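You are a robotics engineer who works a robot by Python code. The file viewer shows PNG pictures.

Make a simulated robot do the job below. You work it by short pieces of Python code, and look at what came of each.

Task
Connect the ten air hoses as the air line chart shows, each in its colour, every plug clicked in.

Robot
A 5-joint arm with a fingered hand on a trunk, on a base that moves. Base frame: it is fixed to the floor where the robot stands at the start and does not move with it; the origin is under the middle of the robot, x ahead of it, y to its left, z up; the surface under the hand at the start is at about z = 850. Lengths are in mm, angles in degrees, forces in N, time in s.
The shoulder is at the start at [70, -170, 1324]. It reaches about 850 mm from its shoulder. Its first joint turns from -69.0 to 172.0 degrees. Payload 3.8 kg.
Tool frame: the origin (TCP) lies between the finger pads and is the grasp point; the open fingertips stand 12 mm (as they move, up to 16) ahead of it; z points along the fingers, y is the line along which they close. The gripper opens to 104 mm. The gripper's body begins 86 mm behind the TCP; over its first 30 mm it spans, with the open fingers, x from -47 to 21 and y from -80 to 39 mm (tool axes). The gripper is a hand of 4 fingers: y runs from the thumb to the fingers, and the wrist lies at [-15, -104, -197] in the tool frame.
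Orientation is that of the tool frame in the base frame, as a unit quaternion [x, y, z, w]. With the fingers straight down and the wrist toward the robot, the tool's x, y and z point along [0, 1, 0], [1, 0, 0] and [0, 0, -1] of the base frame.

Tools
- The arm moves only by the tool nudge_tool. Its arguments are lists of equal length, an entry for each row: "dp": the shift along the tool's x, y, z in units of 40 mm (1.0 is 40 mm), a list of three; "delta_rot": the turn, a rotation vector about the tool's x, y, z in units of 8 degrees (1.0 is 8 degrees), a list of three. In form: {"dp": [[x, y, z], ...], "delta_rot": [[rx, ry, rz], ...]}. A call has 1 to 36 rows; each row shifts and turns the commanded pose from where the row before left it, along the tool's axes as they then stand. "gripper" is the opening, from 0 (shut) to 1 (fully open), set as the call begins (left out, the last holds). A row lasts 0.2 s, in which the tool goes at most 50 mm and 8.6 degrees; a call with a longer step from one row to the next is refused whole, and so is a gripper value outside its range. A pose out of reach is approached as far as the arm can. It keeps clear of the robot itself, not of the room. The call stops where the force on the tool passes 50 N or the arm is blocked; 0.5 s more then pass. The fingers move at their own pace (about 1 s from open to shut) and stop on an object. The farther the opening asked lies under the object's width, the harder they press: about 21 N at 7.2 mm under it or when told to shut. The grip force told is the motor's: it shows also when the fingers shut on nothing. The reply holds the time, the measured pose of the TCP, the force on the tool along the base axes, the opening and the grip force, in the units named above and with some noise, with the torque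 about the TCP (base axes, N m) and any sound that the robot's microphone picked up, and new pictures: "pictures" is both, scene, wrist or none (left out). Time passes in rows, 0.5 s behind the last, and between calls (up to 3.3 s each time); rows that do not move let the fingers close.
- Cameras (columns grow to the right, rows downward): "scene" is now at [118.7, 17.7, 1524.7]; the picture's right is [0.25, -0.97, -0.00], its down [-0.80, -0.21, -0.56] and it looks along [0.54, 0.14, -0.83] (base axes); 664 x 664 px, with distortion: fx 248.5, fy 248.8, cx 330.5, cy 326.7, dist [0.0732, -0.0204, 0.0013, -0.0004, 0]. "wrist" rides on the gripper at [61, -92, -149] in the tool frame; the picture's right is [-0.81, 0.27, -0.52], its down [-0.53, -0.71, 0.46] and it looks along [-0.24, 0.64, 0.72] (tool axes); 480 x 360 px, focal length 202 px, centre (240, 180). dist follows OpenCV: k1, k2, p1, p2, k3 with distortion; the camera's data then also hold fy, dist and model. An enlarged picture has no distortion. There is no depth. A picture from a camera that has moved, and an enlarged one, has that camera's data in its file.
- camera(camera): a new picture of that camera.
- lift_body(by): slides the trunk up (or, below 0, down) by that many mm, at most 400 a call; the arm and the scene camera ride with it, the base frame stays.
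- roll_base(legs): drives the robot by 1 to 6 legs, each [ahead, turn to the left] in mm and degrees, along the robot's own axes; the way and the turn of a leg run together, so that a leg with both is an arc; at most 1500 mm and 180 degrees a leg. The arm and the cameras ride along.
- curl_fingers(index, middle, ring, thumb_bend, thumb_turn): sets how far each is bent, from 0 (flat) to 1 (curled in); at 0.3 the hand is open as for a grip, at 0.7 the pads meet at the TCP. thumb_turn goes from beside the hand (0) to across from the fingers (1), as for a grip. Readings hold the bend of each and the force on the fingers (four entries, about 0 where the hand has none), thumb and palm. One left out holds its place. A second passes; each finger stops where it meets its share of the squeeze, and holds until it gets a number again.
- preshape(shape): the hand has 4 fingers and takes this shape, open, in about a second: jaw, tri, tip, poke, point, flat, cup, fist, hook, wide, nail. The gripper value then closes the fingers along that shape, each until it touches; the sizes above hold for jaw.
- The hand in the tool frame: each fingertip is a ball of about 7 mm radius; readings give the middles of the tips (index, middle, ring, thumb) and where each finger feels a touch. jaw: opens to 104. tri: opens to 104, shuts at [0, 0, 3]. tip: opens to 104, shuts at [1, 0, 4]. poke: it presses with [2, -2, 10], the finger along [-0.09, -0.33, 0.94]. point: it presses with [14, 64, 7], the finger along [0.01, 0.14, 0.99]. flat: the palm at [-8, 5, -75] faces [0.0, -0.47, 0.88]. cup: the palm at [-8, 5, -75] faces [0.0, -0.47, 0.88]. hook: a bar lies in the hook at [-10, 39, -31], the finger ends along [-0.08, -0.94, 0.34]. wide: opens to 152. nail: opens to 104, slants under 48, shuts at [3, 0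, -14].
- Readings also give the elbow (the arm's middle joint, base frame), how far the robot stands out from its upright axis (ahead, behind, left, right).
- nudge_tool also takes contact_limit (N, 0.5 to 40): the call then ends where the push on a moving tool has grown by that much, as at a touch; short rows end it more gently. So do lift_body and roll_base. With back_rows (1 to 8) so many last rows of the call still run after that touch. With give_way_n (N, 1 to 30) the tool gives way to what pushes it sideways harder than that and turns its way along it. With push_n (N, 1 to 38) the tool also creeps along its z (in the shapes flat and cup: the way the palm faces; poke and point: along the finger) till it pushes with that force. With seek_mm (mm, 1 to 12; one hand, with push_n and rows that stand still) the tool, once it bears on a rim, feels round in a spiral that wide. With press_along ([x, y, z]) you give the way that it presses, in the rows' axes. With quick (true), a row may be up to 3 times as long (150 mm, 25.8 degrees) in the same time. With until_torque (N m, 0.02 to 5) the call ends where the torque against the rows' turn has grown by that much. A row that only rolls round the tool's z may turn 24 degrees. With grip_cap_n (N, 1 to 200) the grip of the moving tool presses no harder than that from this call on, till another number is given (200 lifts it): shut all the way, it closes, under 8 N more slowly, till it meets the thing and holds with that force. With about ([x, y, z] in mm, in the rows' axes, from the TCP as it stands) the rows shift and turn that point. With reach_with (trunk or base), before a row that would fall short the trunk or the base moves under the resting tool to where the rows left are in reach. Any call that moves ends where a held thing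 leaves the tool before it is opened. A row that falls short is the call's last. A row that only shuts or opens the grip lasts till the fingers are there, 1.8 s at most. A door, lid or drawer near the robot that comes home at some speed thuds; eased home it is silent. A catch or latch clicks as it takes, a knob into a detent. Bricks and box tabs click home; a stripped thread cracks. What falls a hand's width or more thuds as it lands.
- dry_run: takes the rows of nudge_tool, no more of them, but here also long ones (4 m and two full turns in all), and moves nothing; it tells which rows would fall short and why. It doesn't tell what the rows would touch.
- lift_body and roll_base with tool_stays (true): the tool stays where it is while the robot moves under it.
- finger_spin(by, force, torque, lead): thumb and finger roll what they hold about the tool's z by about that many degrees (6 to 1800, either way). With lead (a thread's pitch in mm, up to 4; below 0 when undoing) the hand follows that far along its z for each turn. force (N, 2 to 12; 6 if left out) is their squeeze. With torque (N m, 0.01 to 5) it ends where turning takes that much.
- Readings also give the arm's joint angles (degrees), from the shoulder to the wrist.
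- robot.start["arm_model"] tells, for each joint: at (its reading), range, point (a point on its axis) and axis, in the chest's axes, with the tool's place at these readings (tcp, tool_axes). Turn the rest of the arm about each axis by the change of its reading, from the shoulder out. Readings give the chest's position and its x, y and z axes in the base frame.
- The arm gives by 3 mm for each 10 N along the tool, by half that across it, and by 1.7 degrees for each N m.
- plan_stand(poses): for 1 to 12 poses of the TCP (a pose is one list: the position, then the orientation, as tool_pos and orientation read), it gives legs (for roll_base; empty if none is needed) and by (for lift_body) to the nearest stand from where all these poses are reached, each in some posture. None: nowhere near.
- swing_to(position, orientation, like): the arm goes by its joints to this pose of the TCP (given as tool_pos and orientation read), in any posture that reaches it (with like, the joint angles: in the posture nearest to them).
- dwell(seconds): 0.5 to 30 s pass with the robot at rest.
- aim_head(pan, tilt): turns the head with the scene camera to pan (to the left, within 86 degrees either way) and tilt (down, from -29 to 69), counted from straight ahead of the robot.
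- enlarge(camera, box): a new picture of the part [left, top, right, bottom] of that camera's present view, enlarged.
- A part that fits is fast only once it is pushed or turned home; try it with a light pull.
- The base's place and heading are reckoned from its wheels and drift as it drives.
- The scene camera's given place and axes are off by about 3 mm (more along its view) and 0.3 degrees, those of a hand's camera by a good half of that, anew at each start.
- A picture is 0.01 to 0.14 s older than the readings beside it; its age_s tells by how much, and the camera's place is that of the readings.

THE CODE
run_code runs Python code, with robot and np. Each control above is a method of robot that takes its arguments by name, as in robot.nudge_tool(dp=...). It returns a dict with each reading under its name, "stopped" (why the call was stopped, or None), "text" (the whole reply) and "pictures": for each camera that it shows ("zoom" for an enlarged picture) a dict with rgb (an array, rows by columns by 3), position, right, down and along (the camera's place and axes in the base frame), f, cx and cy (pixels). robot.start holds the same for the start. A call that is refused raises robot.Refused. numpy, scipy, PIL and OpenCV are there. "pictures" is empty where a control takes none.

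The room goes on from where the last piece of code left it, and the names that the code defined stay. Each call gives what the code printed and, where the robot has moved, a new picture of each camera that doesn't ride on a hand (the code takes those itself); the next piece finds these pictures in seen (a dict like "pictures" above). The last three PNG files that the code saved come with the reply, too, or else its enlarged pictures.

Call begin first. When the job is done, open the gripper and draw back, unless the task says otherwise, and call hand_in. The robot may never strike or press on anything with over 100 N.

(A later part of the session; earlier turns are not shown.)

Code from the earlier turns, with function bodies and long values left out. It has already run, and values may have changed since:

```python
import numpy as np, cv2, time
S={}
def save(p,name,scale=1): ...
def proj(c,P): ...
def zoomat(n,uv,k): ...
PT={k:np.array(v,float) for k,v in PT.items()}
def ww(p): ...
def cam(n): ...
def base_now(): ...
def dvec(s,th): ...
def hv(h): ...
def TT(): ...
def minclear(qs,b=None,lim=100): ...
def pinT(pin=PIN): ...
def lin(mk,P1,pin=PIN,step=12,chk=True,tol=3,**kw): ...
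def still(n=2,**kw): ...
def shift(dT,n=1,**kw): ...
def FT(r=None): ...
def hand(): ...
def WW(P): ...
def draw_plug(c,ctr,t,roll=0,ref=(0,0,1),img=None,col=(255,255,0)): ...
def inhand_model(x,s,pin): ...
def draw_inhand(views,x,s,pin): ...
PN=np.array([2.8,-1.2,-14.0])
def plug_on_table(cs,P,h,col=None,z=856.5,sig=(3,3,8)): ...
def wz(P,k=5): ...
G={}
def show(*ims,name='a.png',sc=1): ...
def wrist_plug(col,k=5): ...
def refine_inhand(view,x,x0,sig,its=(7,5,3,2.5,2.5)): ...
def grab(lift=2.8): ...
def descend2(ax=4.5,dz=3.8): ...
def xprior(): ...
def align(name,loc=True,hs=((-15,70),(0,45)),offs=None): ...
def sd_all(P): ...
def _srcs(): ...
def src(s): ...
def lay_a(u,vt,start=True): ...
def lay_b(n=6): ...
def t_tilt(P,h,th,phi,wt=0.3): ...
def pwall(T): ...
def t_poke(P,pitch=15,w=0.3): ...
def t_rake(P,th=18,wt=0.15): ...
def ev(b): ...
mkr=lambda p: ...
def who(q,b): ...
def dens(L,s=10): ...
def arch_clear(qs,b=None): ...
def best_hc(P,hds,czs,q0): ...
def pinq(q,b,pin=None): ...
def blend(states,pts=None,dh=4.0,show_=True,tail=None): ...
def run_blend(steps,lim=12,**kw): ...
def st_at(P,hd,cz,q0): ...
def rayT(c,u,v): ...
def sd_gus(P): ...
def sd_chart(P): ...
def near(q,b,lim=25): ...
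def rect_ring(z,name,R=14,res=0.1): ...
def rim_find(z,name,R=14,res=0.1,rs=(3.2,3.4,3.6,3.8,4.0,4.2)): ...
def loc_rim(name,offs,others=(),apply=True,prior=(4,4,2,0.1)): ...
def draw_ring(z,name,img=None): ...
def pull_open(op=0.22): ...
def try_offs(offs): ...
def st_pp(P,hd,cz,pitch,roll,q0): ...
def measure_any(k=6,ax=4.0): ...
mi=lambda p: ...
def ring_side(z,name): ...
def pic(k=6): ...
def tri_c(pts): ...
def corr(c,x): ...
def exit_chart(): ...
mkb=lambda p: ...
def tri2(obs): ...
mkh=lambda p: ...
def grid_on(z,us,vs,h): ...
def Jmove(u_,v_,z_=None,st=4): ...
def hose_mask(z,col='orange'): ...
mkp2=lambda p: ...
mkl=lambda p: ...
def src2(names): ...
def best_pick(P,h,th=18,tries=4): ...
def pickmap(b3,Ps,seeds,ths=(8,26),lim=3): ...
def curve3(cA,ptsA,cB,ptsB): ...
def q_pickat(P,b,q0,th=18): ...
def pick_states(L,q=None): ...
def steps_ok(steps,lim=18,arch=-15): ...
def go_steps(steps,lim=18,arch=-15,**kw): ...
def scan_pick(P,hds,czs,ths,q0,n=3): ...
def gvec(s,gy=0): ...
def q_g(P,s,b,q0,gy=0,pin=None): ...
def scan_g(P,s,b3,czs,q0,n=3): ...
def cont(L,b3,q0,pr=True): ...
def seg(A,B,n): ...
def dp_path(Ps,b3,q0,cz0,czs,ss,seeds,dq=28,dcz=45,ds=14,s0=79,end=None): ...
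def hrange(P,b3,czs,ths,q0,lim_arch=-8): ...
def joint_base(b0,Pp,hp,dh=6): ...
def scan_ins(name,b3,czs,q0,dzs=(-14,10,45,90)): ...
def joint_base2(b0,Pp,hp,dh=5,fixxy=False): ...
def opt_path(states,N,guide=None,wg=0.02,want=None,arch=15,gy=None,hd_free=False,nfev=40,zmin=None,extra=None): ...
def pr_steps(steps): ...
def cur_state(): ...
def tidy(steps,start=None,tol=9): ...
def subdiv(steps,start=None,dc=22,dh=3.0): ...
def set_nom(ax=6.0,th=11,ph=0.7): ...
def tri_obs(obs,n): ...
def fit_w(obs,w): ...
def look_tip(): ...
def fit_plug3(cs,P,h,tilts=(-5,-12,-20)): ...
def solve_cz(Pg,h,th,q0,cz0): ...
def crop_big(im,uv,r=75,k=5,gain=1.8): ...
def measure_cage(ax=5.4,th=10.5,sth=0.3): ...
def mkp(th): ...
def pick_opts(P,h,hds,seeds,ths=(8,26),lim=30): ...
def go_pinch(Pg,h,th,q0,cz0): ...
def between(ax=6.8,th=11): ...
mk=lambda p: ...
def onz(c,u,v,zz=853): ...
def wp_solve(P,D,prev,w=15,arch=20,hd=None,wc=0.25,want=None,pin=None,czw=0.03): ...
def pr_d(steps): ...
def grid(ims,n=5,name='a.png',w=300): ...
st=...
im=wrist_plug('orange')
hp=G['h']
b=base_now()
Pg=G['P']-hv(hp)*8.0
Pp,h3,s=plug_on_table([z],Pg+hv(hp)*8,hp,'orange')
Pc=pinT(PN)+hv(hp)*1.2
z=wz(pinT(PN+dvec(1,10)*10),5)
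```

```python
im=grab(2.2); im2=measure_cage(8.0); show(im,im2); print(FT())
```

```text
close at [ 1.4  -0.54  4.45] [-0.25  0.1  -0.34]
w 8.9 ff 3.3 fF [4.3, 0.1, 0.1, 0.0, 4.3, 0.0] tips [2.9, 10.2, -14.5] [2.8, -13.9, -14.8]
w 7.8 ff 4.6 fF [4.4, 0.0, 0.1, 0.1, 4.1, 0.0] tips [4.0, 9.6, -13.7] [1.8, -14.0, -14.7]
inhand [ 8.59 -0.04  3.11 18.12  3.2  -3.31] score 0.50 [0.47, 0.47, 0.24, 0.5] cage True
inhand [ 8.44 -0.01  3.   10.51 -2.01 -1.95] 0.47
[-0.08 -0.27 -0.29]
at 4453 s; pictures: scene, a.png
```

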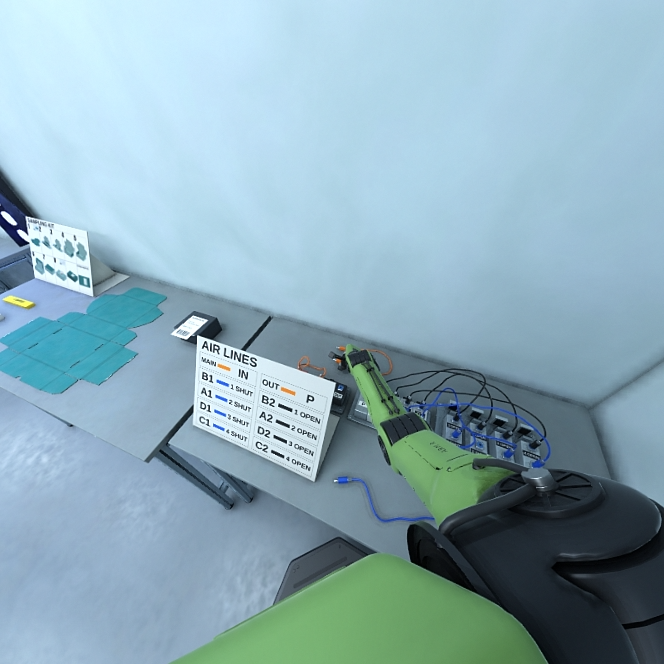

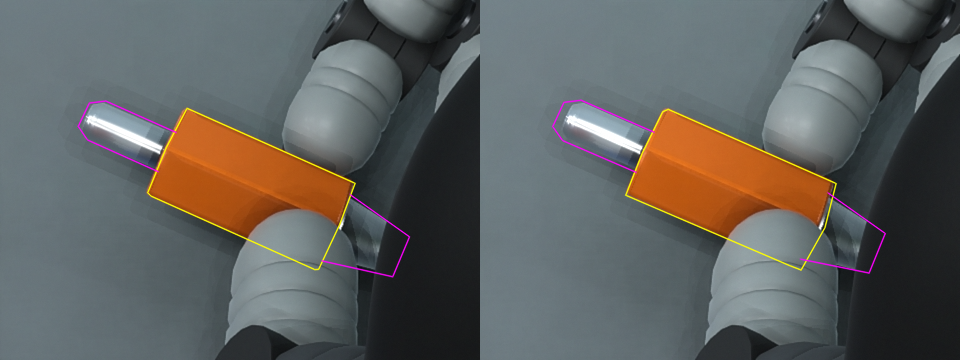

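```python
for i in range(3):
    r=still(6,gripper=0.0,grip_cap_n=10); hand()
im=measure_any(ax=8.5); im2=measure_cage(8.5); show(im,im2); print(FT(),r.get('touch'))
```

```text
w 7.8 ff 4.1 fF [4.4, 0.0, 0.1, 0.1, 4.2, 0.0] tips [4.0, 9.6, -13.7] [1.8, -14.0, -14.7]
w 7.8 ff 4.4 fF [4.3, 0.1, 0.0, 0.0, 4.1, 0.1] tips [4.0, 9.6, -13.7] [1.8, -14.0, -14.7]
w 7.8 ff 4.3 fF [4.3, 0.1, 0.0, 0.0, 4.1, 0.1] tips [4.0, 9.6, -13.7] [1.8, -14.0, -14.7]
inhand [ 8.64 -0.04  3.09 18.5   3.33 -3.2 ] score 0.51 [0.47, 0.48, 0.3, 0.51] cage True
inhand [ 8.44 -0.01  3.   10.52 -2.   -2.02] 0.47
[-0.24  0.1  -0.27] [[1.7, 5.3, -8.7], None, None, [2.9, -8.0, -11.7]]
at 4457 s; pictures: scene, a.png
```

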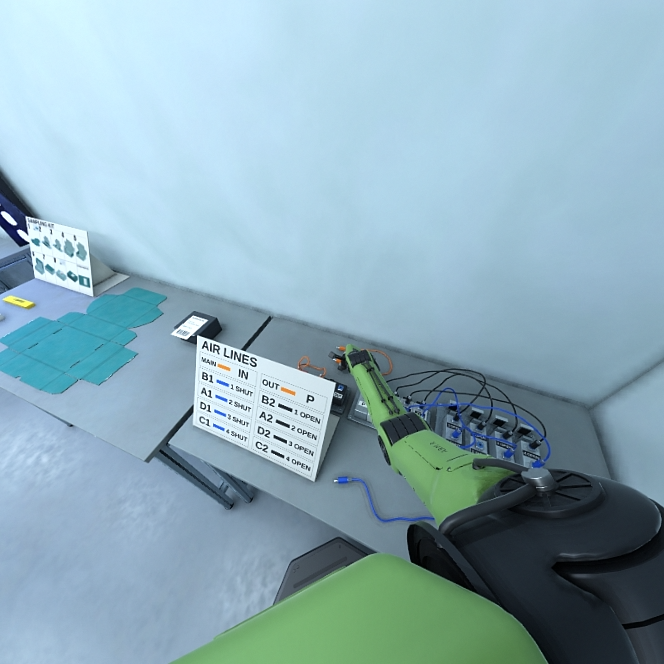

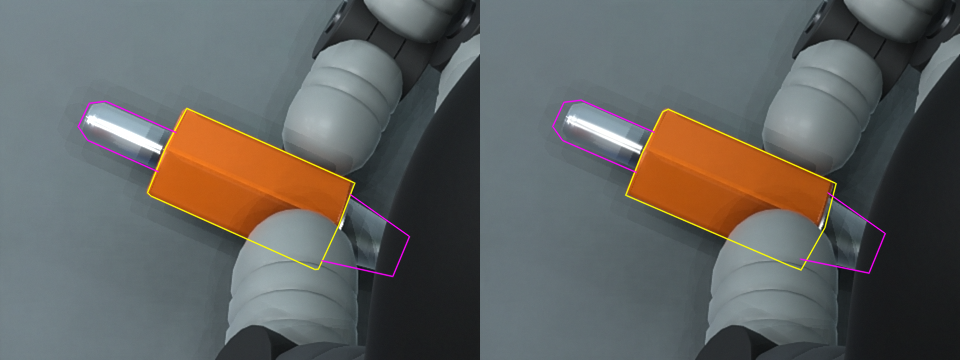

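```python
Pc=pinT(PN)
lin(G['mk'],np.r_[Pc[:2],856],pin=PN,step=1.5,contact_limit=2.0,chk=False,tol=6); still(1); print('set down at',pinT(PN),FT())
still(5,gripper=0.2); z=wz(pinT(PN+dvec(1,10)*10),5); Pp,h3,s=plug_on_table([z],Pg+hv(hp)*8,hp+3,'orange'); print(Pp,h3,s,'ax now',(Pp-pinT(PN))@hv(h3),'side',(Pp-pinT(PN))@hv(h3-90)); show(draw_plug(z,Pp,hv(h3))); hand(); print(pinT(PN),FT())
```

```text
set down at [788.48 -60.27 862.14] [-0.34 -0.31  1.26]
[787.1  -51.09 856.5 ] 85.19660449642494 0.48586465335612544 ax now 9.057353931164815 side -0.9753483739045833
w 21.9 ff 0.0 fF [0.0, 0.1, 0.0, 0.1, 0.1, 0.0] tips [1.7, 17.9, -13.7] [1.8, -18.5, -15.4]
[787.32 -60.2  860.34] [-0.01 -0.08  0.33]
at 4462 s; pictures: scene, a.png
```

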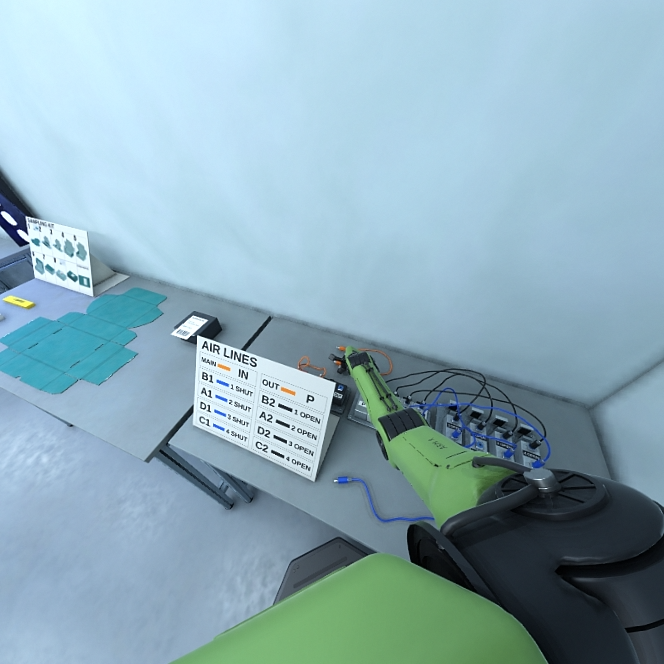

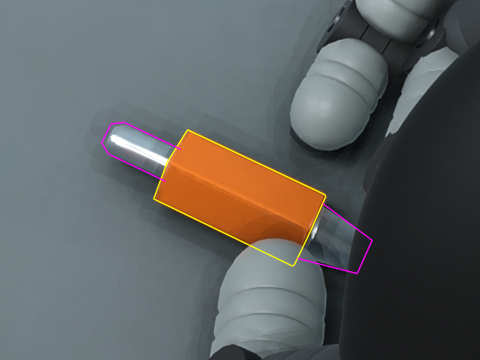

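```python
Pc=Pp-hv(h3)*7.8; G['Pg']=np.r_[Pc[:2],856.5]
shift([0,0,1.5]); still(4,gripper=0.25)
d=Pc-pinT(PN); shift([d[0],d[1],0]); still(1)
lin(G['mk'],np.r_[Pc[:2],853],pin=PN,step=1.2,contact_limit=2.0,chk=False,tol=4); still(2); print(pinT(PN)-G['Pg'],FT(),S['r'].get('touch'))
F=FT()[2]; shift([0,0,0.3*max(0,F)+1.0]); still(2); print('close at',pinT(PN)-G['Pg'],FT())
r=still(10,gripper=0.0,grip_cap_n=8); hand(); print(FT(),pinT(PN))
im=measure_any(ax=7.8); show(im)
```

```text
[-1.15 -1.32  2.24] [-0.1  -0.03  1.38] [None, None, None, [-2.1, -22.4, -7.2]]
close at [0.09 0.54 3.44] [ 0.17 -0.27 -0.53]
w 7.6 ff 8.1 fF [8.1, 0.1, 0.1, 0.0, 7.6, 0.0] tips [3.1, 10.4, -13.7] [2.7, -13.8, -14.9]
[-0.08 -0.15  1.5 ] [786.9  -58.72 858.94]
inhand [ 7.57 -0.04  2.73 17.5   1.42 -3.72] score 0.49 [0.47, 0.47, 0.47, 0.49] cage True
at 4471 s; pictures: scene, a.png
```

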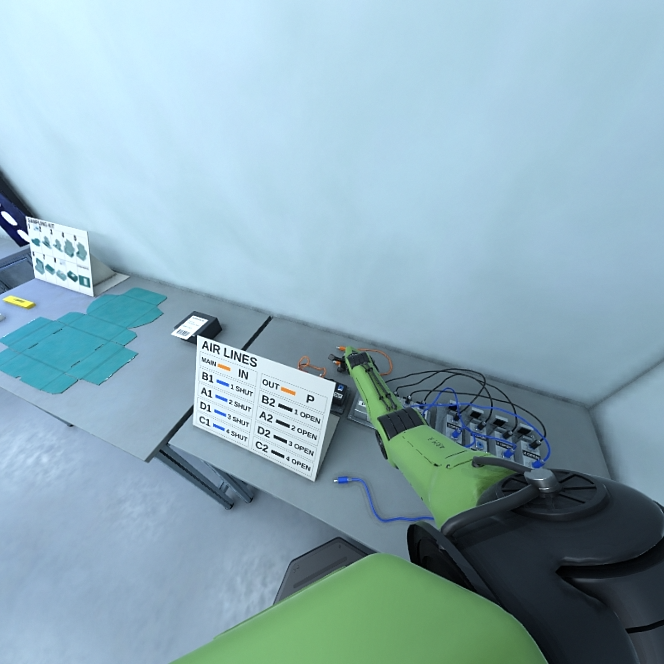

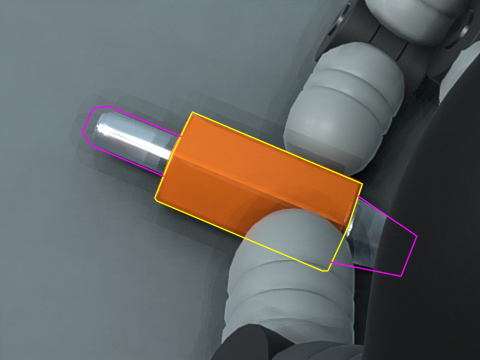

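```python
r=lin(G['mk'],pinT(PN)+[0,0,14],pin=PN,step=4,chk=False,tol=4)
for i in range(3): r=still(5,gripper=0.0,grip_cap_n=10); hand()
im=measure_any(ax=7.6); im2=measure_cage(7.6); show(im,im2); print(FT(),r.get('touch'))
```

```text
w 5.9 ff 6.6 fF [7.0, 0.0, 0.1, 0.0, 7.4, 0.0] tips [3.3, 9.3, -13.5] [2.4, -14.1, -15.0]
w 5.9 ff 7.3 fF [7.0, 0.0, 0.0, 0.1, 7.3, 0.0] tips [3.3, 9.3, -13.5] [2.4, -14.1, -15.0]
w 5.9 ff 6.9 fF [7.0, 0.0, 0.0, 0.0, 7.3, 0.0] tips [3.3, 9.3, -13.5] [2.4, -14.1, -15.0]
inhand [ 6.9  -0.09  3.31 12.5  -2.23 -1.48] score 0.49 [0.49, 0.48, 0.48, 0.45] cage True
inhand [ 6.73 -0.11  3.35 10.55 -3.14 -1.73] 0.46
[-0.18  0.   -0.01] [[1.8, 4.1, -10.2], None, None, [2.6, -9.3, -11.1]]
at 4476 s; pictures: scene, a.png
```

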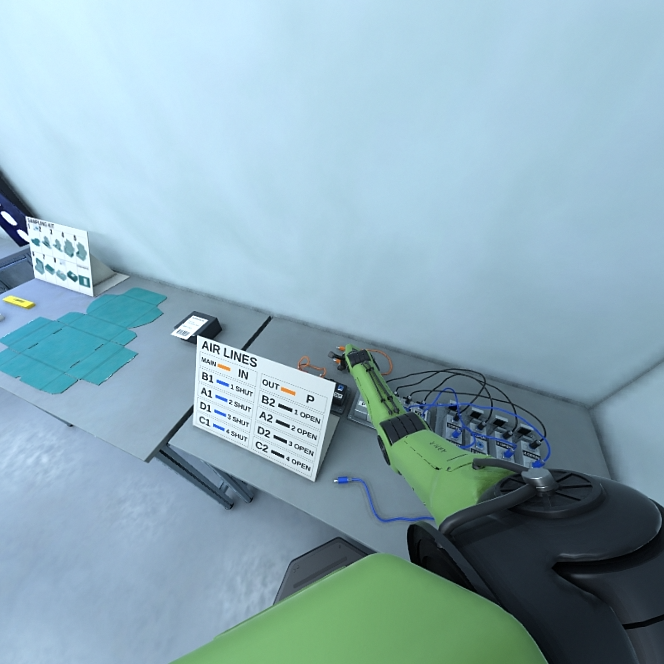

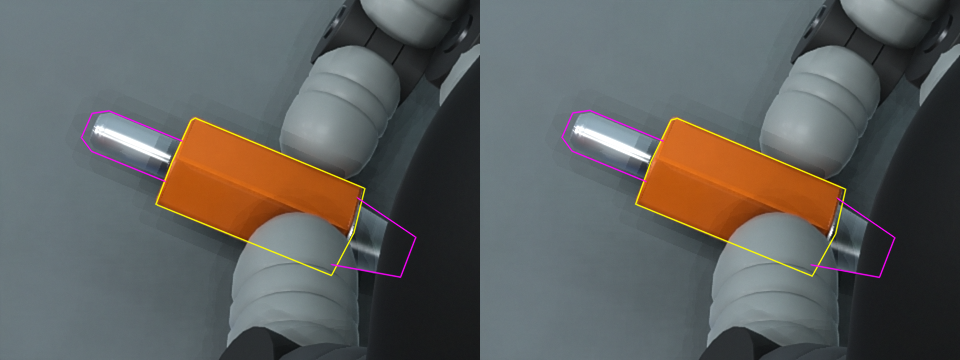

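```python
r=still(6,gripper=0.0,grip_cap_n=200); hand()
r=still(6,gripper=0.0,grip_cap_n=200); hand()
im=measure_any(ax=7.0); im2=measure_cage(7.0); show(im,im2); print(FT(),r.get('touch')); print(r['text'])
```

```text
w 5.1 ff 9.3 fF [10.6, 0.0, 0.1, 0.0, 10.5, 0.0] tips [4.8, 8.8, -13.1] [2.4, -14.1, -15.0]
w 5.2 ff 9.2 fF [10.1, 0.1, 0.0, 0.1, 9.4, 0.1] tips [4.8, 8.8, -13.1] [2.9, -14.6, -14.9]
inhand [ 7.37 -0.23  3.82 10.82  0.23 -0.86] score 0.51 [0.47, 0.51, 0.22, 0.5] cage True
inhand [ 7.33 -0.24  3.8  10.51  0.07 -0.78] 0.51
[ 0.05 -0.19 -0.05] [[4.5, 4.5, -8.7], None, None, [2.3, -8.8, -10.0]]
time_s: 4478.4
tool_pos: [742.9, 260.8, 858.6]
orientation: [0.519, 0.833, 0.101, -0.162]
force: [-0.2, 0.0, 0.5]
mean force: [0.12, -0.16, -0.05]
ft_torque: [-0.01, 0.01, 0.01]
width: 5.2
finger_force: 9.2
shape: nail
bend: [0.75, 1.0, 1.0, 0.5, 1.0]
finger forces: [10.1, 0.1, 0.0, 0.1, 9.4, 0.1]
fingertips: [[4.8, 8.8, -13.1], [-9.1, -1.1, -57.8], [-26.2, -3.7, -65.6], [2.9, -14.6, -14.9]]
touch: [[4.5, 4.5, -8.7], -, -, [2.3, -8.8, -10.0]]
joint angles: [27.5, 9.5, 0.0, 47.5, 0.0, -33.7, 46.4]
elbow: [551.1, -92.4, 1134.7]
joints allow a turn about the tool's z of: [0.0, 0.0]
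trunk travel left (down, up): [-872.0, 68.0]
robot x, y, heading: [240.8, -230.7, 66.3]
stands out: [693.0, 272.0, 309.0, 340.0]
chest position: [241.8, -231.8, 1420.0]
chest axes: [[0.4019, 0.9157, -0.0001], [-0.9157, 0.4019, 0.0002], [0.0002, 0.0, 1.0]]
head pan, tilt: [-20.4, 45.1]
at 4478 s; pictures: scene, a.png
```

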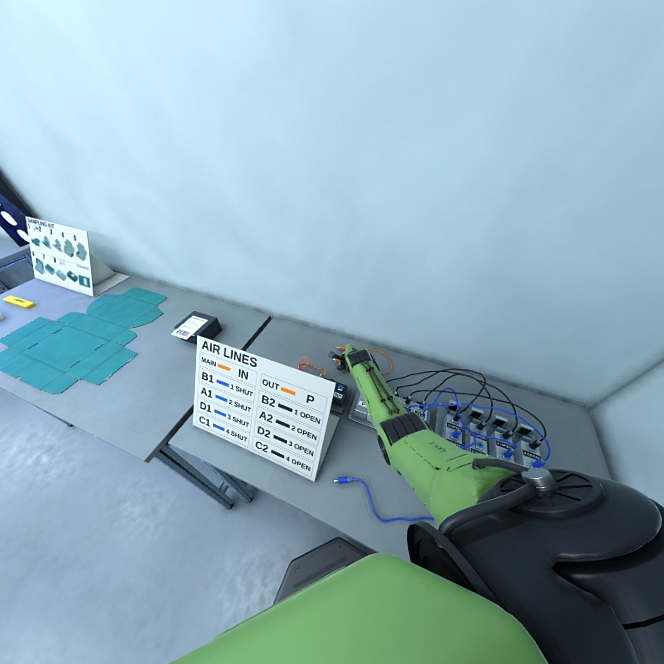

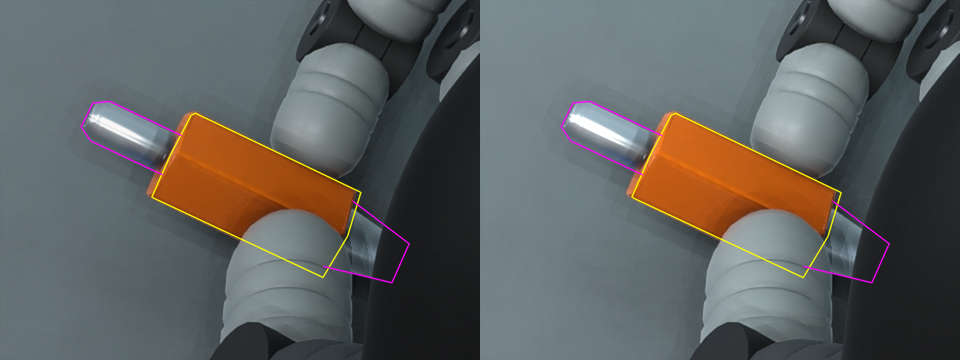

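```python
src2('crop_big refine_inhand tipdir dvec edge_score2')
r=still(3,gripper=0.0,grip_cap_n=10); hand()
outs=[]
z=wz(pinT(PN+dvec(1,10)*10+[0,0,3]),6); v=(z,TT())
for th in (2,6,10,14):
    best=None
    for ph in (-3,0.5,4):
        x0=np.array([7.8,-.25,3.8,th,ph,0]); o=refine_inhand(v,x0,x0,(1.5,.3,0.7,0.3,4,5.0),its=(7,5,3,2.5))
        if best is None or o[1]>best[1]: best=o
    print(best[0],round(best[1],3)); outs.append(draw_inhand([v],best[0],1,PN)[0])
save(np.vstack([np.hstack(outs[:2]),np.hstack(outs[2:])]),'a.png',1.5)
```

```text
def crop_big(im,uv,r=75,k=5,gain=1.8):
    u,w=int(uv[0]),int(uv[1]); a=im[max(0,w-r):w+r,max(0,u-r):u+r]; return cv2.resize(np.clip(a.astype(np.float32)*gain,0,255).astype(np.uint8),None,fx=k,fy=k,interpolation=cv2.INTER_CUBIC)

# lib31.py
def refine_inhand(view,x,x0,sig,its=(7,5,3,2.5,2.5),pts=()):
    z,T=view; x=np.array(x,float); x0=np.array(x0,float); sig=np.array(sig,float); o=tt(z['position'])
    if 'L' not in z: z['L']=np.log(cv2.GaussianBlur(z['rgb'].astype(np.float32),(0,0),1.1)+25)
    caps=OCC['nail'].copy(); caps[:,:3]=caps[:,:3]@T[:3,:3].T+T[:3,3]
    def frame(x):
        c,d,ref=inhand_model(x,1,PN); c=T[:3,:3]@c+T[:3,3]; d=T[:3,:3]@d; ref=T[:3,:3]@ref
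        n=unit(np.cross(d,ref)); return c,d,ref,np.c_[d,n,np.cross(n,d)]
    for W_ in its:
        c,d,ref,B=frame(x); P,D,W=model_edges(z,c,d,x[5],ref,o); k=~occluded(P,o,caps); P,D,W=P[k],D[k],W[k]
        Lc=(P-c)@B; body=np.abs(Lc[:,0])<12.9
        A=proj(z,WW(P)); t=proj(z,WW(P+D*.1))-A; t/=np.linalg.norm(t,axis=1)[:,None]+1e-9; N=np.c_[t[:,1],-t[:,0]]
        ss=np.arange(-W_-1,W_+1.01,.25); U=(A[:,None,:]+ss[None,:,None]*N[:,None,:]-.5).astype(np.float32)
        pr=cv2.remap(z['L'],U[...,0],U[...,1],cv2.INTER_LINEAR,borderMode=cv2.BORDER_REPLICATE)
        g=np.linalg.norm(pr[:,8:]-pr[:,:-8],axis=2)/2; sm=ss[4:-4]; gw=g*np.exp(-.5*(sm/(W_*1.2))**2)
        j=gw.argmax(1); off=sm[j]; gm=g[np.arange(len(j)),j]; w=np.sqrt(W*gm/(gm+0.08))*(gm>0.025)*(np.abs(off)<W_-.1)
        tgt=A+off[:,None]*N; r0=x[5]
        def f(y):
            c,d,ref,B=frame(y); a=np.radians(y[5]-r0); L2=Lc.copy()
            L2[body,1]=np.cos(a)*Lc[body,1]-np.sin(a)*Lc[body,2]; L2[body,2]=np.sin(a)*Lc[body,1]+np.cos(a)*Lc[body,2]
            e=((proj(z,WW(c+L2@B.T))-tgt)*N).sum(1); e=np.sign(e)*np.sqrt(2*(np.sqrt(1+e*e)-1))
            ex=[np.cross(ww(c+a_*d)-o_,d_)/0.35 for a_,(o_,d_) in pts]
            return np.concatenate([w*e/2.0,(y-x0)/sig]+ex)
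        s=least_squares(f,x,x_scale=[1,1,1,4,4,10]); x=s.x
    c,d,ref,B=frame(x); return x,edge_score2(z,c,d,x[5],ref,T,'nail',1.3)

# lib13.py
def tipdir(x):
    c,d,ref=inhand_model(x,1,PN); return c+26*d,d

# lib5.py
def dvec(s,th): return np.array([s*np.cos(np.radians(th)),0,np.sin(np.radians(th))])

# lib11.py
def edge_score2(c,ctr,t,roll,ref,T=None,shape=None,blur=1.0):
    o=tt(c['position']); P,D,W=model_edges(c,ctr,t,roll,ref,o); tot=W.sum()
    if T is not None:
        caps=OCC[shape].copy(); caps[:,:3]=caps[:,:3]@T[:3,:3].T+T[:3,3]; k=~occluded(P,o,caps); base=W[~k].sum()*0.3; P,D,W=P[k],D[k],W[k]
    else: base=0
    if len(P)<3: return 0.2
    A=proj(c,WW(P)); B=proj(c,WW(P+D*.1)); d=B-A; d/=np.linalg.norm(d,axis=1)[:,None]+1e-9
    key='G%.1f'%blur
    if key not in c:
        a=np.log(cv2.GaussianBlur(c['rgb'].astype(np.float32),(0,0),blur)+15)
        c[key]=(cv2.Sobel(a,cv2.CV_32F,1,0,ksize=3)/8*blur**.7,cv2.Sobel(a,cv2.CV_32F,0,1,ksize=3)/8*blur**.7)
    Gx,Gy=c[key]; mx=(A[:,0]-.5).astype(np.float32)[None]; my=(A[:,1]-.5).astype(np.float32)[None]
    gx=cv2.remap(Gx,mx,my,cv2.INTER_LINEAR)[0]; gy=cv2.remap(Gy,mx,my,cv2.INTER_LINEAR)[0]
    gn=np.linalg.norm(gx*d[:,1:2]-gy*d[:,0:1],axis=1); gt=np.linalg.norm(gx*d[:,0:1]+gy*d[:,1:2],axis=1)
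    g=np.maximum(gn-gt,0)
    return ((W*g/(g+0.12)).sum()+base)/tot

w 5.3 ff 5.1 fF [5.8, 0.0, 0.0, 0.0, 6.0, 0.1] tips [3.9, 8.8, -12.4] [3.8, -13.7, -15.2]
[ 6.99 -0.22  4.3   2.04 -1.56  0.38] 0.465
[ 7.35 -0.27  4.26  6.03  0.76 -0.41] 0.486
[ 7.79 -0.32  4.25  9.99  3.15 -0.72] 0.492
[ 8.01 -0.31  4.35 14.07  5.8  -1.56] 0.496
at 4479 s; pictures: scene, a.png
```

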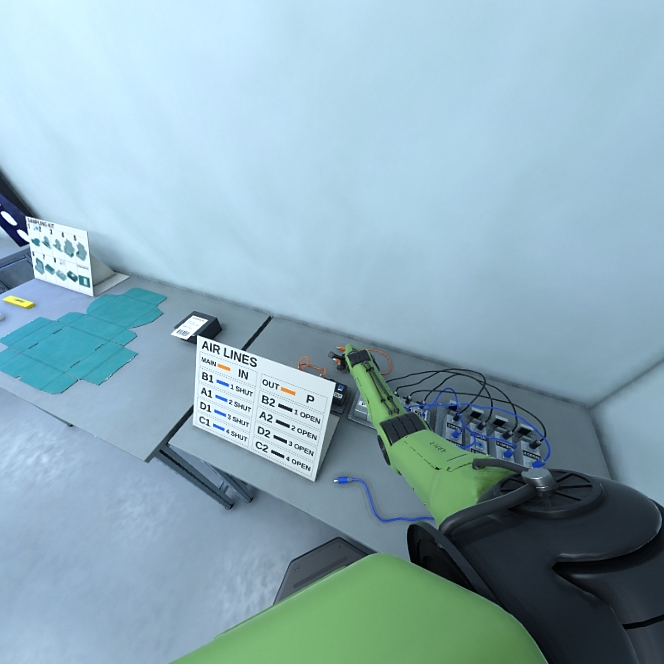

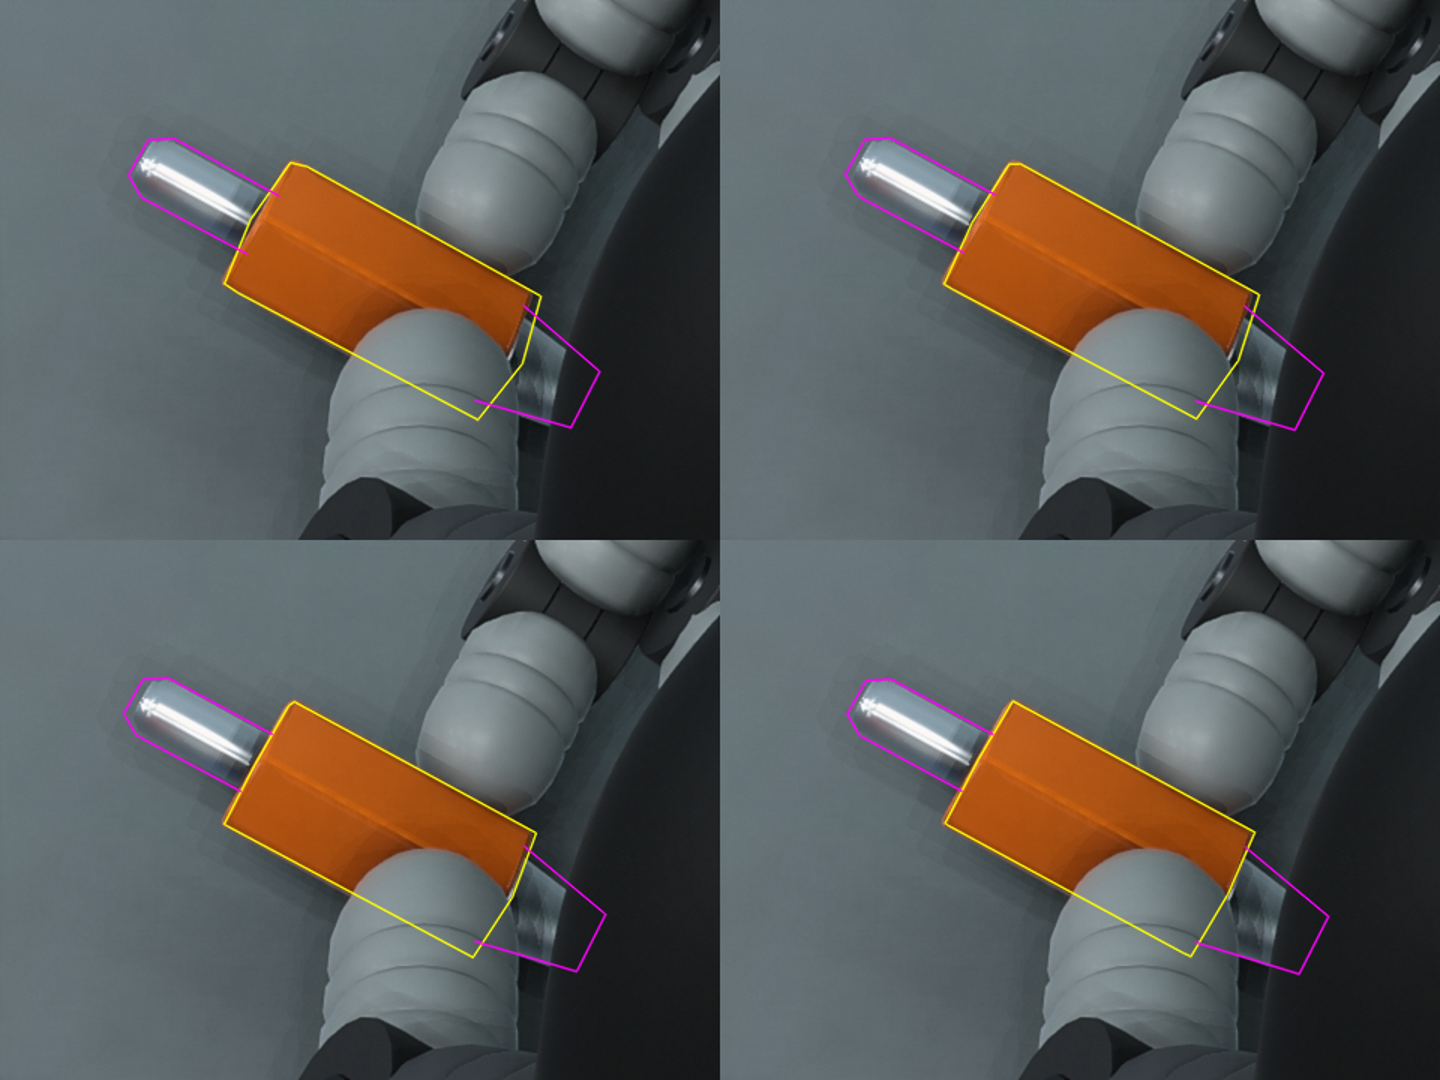

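```python
r=still(5,gripper=0.0,grip_cap_n=200); hand()
set_nom(7.5,10.5,.7)
b=base_now()
s1=st_at(PT['OUT']+[35,-30,55],b[2],1460,[-4,1,72,14,-83]); P1=pinq(s1[2],np.r_[b[:2],s1[0],s1[1]])
for gy in (0.0,-0.15):
    st=tidy(opt_path([cur_state(),s1],12,guide=[pinT(PN),[790,-80,950],[770,-110,1000],P1],wg=0.05,gy=gy))
    pr_steps(st); print(steps_ok(st))
    if gy==0: st0=st
```

```text
w 4.5 ff 9.6 fF [9.2, 0.0, 0.0, 0.0, 9.2, 0.1] tips [3.9, 8.8, -12.4] [4.3, -13.3, -13.7]
43 1436 [ 29.   9.  48. -39.  33.] P [782. -66. 889.] g [-0.2 -0.   1. ] yh 12 {'hand-table': 30} 48
43 1450 [ 29.   9.  50. -42.  19.] P [780. -73. 907.] g [-0.1 -0.   1. ] yh 23 {} 57
43 1461 [ 28.  10.  53. -44.   5.] P [780. -80. 925.] g [ 0.1 -0.   1. ] yh 34 {} 67
43 1471 [ 26.  10.  57. -45.  -9.] P [782. -86. 943.] g [ 0.2 -0.   1. ] yh 46 {} 74
43 1471 [ 23.  10.  62. -43. -23.] P [782. -92. 950.] g [ 0.4 -0.   0.9] yh 57 {} 71
43 1471 [ 20.  10.  67. -40. -34.] P [782. -98. 960.] g [ 0.5 -0.   0.8] yh 67 {} 66
43 1471 [ 15.  10.  73. -34. -44.] P [ 780. -105.  973.] g [ 0.7 -0.   0.7] yh 75 {} 62
43 1471 [ 10.  11.  78. -28. -52.] P [ 770. -110.  983.] g [ 0.8 -0.   0.6] yh 81 {} 52
43 1471 [  5.  10.  82. -21. -59.] P [ 751. -115.  986.] g [ 0.9 -0.   0.5] yh 86 {} 45
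43 1471 [  0.  10.  85. -14. -65.] P [ 731. -120.  991.] g [ 0.9 -0.   0.4] yh 90 {} 39
43 1471 [ -4.   9.  87.  -7. -70.] P [ 711. -125. 1000.] g [1.  0.  0.3] yh 93 {} 36
43 1460 [ -8.   9.  89.  -0. -76.] P [ 691. -132.  999.] g [1.  0.  0.2] yh 95 {} 36
worst {'hand-table': 14, 'hand-blocks': 36, 'arm-chart': 40, 'arch': 36} ok
True
43 1432 [ 27.  10.  50. -34.  34.] P [787. -64. 891.] g [-0.2 -0.1  1. ] yh 12 {'hand-table': 31} 39
43 1445 [ 26.  10.  53. -35.  21.] P [787. -69. 909.] g [-0.1 -0.1  1. ] yh 23 {} 47
43 1457 [ 24.  10.  56. -36.   8.] P [785. -76. 926.] g [ 0.1 -0.2  1. ] yh 33 {} 52
43 1469 [ 22.  10.  60. -36.  -5.] P [784. -84. 942.] g [ 0.2 -0.2  1. ] yh 44 {} 57
43 1469 [ 20.  10.  64. -34. -17.] P [783. -91. 949.] g [ 0.4 -0.2  0.9] yh 55 {} 55
43 1478 [ 16.  11.  69. -31. -28.] P [781. -98. 969.] g [ 0.5 -0.2  0.8] yh 64 {} 58
43 1478 [ 12.  11.  74. -26. -37.] P [ 778. -105.  983.] g [ 0.7 -0.2  0.7] yh 72 {} 52
43 1478 [  8.  11.  78. -21. -45.] P [ 767. -109.  994.] g [ 0.8 -0.2  0.6] yh 79 {} 49
43 1478 [  4.  11.  82. -16. -53.] P [ 748. -114.  998.] g [ 0.8 -0.1  0.5] yh 84 {} 42
43 1478 [ -1.  10.  84. -10. -60.] P [ 729. -120. 1002.] g [ 0.9 -0.1  0.4] yh 89 {} 38
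43 1468 [ -4.   9.  87.  -5. -68.] P [ 710. -126.  999.] g [ 1.  -0.   0.3] yh 93 {} 33
43 1460 [ -8.   9.  89.  -0. -76.] P [ 691. -132.  999.] g [1.  0.  0.2] yh 95 {} 36
worst {'hand-table': 17, 'hand-blocks': 40, 'arch': 31} ok
True
at 4481 s; pictures: scene
```

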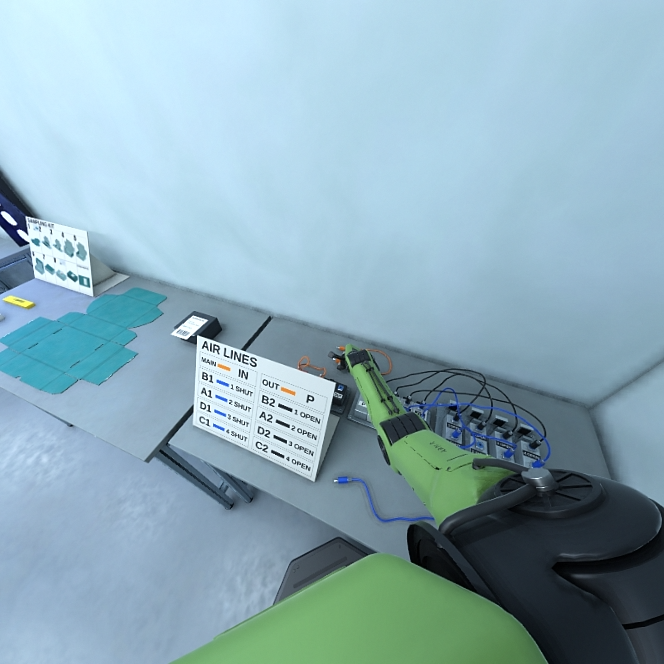

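```python
go_steps(st0[:6]); hand()
c=cam('scene'); z=zoomat('scene',proj(c,ww([790,-130,930])),5); save(z['rgb'],'a.png',1.3);  w=cam('wrist'); save(w['rgb'],'b.png',1.6); print(FT(),pinT(PN))
```

```text
worst {'hand-table': 14, 'hand-blocks': 36, 'arm-chart': 41, 'arch': 37} ok
w 4.4 ff 9.3 fF [10.7, 0.0, 0.1, 0.0, 10.5, 0.0] tips [3.9, 8.8, -12.4] [4.3, -13.3, -13.7]
[-0.28 -0.64  0.4 ] [781.93 -97.19 956.98]
at 4490 s; pictures: scene, a.png, b.png
```

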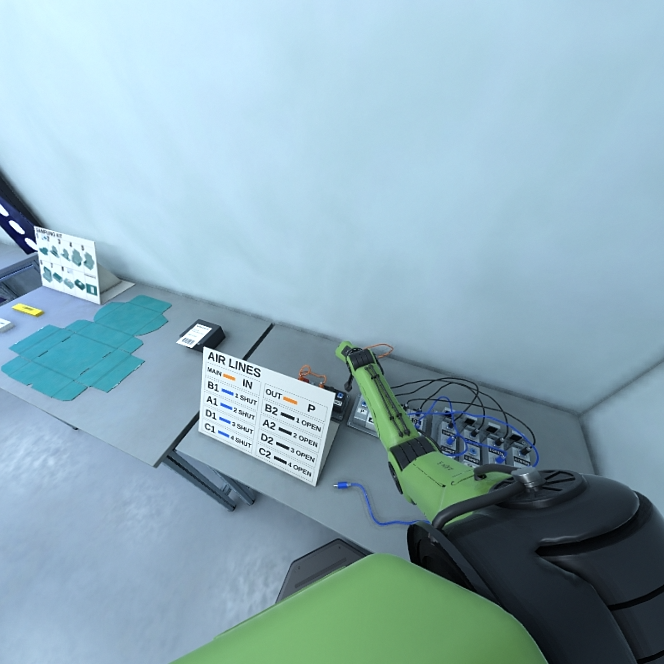

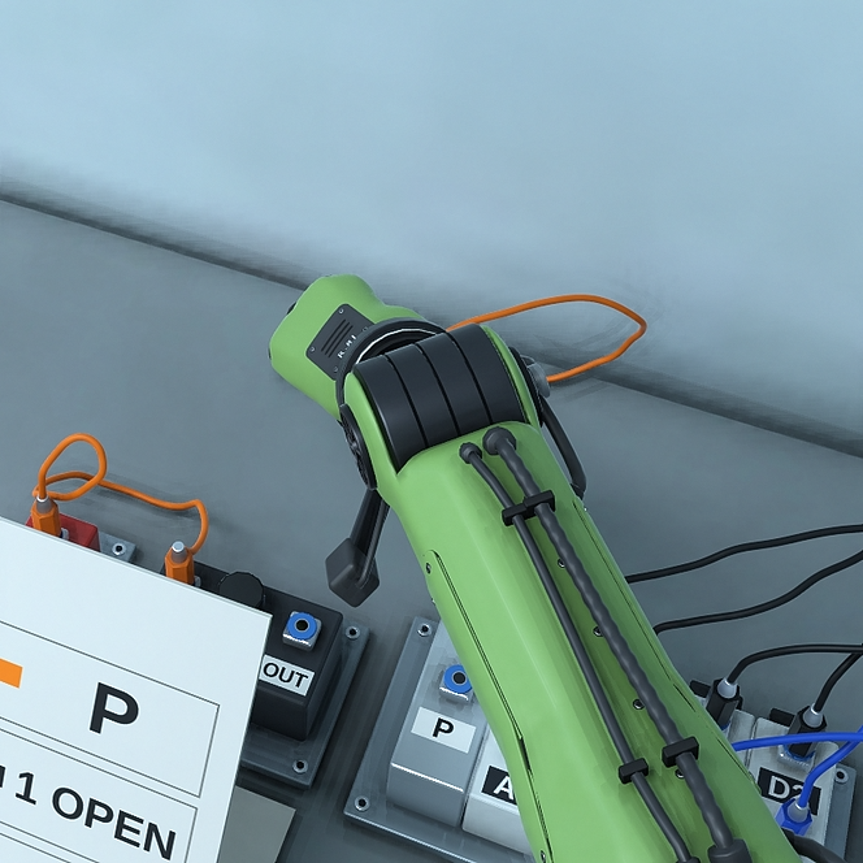

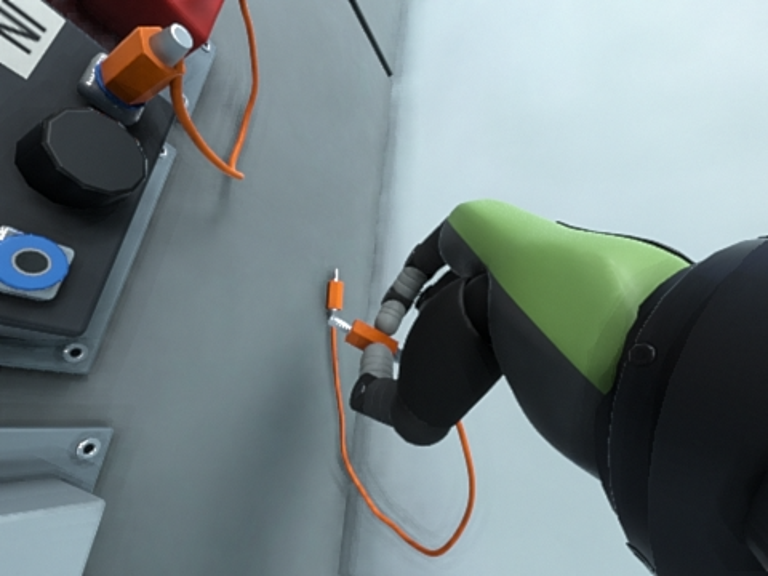

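```python
go_steps(st0[6:]); still(2); hand()
c=cam('scene'); z=zoomat('scene',proj(c,ww([740,-130,960])),6); save(z['rgb'],'a.png',1.3);  w=cam('wrist'); save(w['rgb'],'b.png',1.6); print(FT(),pinT(PN))
im=measure_cage(7.5); save(im,'c.png',1.6)
```

```text
worst {'arm-chart': 40, 'arch': 35} ok
w 4.7 ff 9.7 fF [10.7, 0.0, 0.0, 0.1, 10.6, 0.0] tips [3.9, 8.8, -12.4] [3.0, -13.3, -15.4]
[-0.31  0.26 -0.05] [ 692.75 -130.98 1000.49]
inhand [ 7.13 -0.31  4.07 10.51  2.02  0.15] 0.35
at 4497 s; pictures: scene, a.png, b.png, c.png
```

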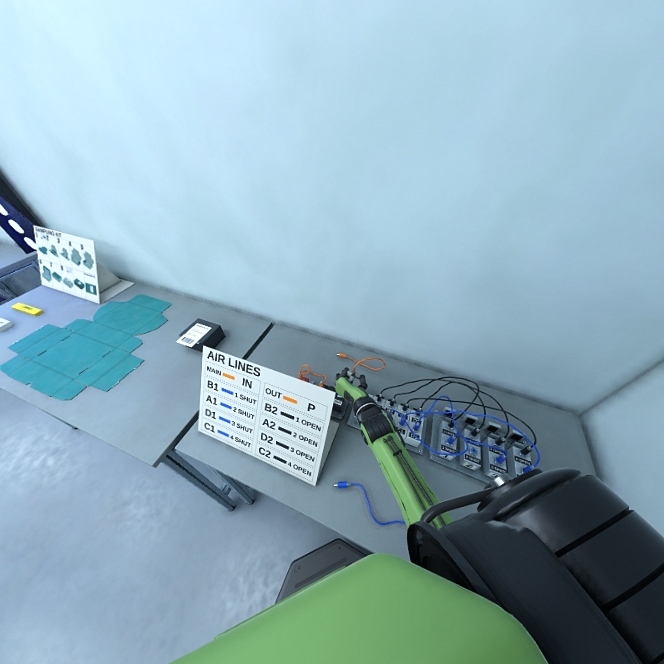

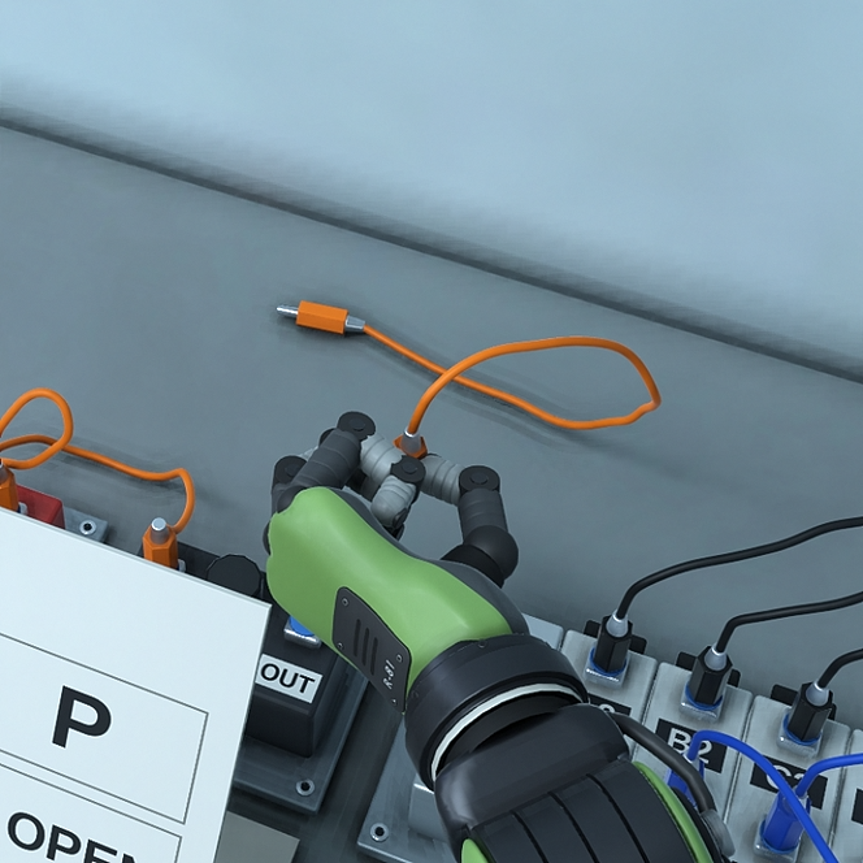

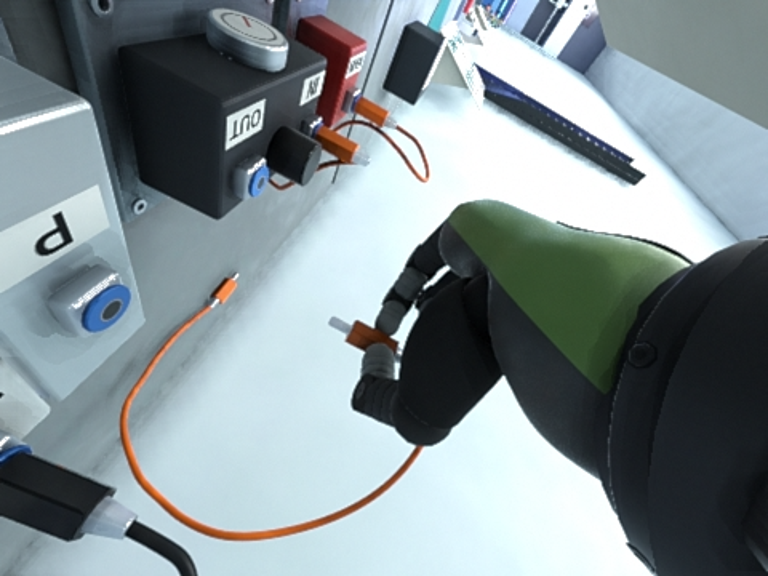

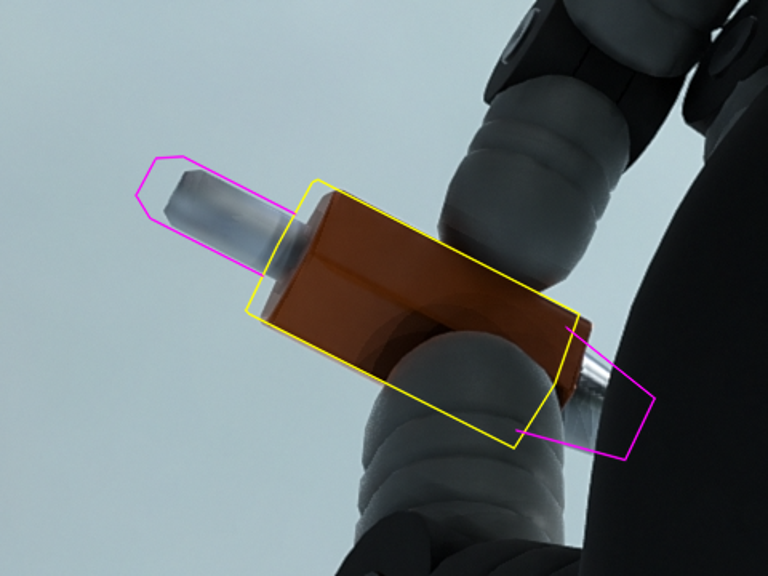

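```python
outs=[]; fits=[]
z=wz(pinT(PN+dvec(1,10)*10+[0,0,3]),6); v=(z,TT())
for th in (-2,2,6,10):
    best=None
    for ph in (-6,-2,2):
        x0=np.array([5.0,-.25,4.0,th,ph,0]); o=refine_inhand(v,x0,x0,(1.5,.3,0.7,0.3,4,5.0),its=(7,5,3,2.5))
        if best is None or o[1]>best[1]: best=o
    print(best[0],round(best[1],3)); outs.append(draw_inhand([v],best[0],1,PN)[0]); fits.append(best[0])
save(np.vstack([np.hstack(outs[:2]),np.hstack(outs[2:])]),'a.png',1.5)
c=cam('scene'); zs=zoomat('scene',proj(c,ww(pinT(PN)+[0,0,10])),16); im=zs['rgb'].copy(); T=TT()
for x,col in zip(fits,((255,0,0),(255,255,0),(0,255,0),(0,255,255))):
    cc,d,ref=inhand_model(x,1,PN); p=proj(zs,WW([T[:3]@np.r_[cc-24*d,1],T[:3]@np.r_[cc-13*d,1]])); print(p.round(0))
    cv2.circle(im,tuple(int(a) for a in p[0]),2,col,-1); cv2.circle(im,tuple(int(a) for a in p[1]),2,col,-1)
save(im,'b.png',1.3)
```

```text
[ 4.31 -0.32  4.35 -1.97 -4.52 -0.91] 0.491
[ 4.67 -0.28  4.36  2.02 -2.67 -0.8 ] 0.483
[ 4.19 -0.26  4.16  5.97 -0.19  0.95] 0.533
[ 4.83 -0.33  4.16 10.06  1.95 -0.45] 0.538
[[326. 276.]
 [325. 316.]]
[[328. 281.]
 [326. 318.]]
[[330. 284.]
 [327. 319.]]
[[332. 291.]
 [328. 322.]]
at 4497 s; pictures: a.png, b.png
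```

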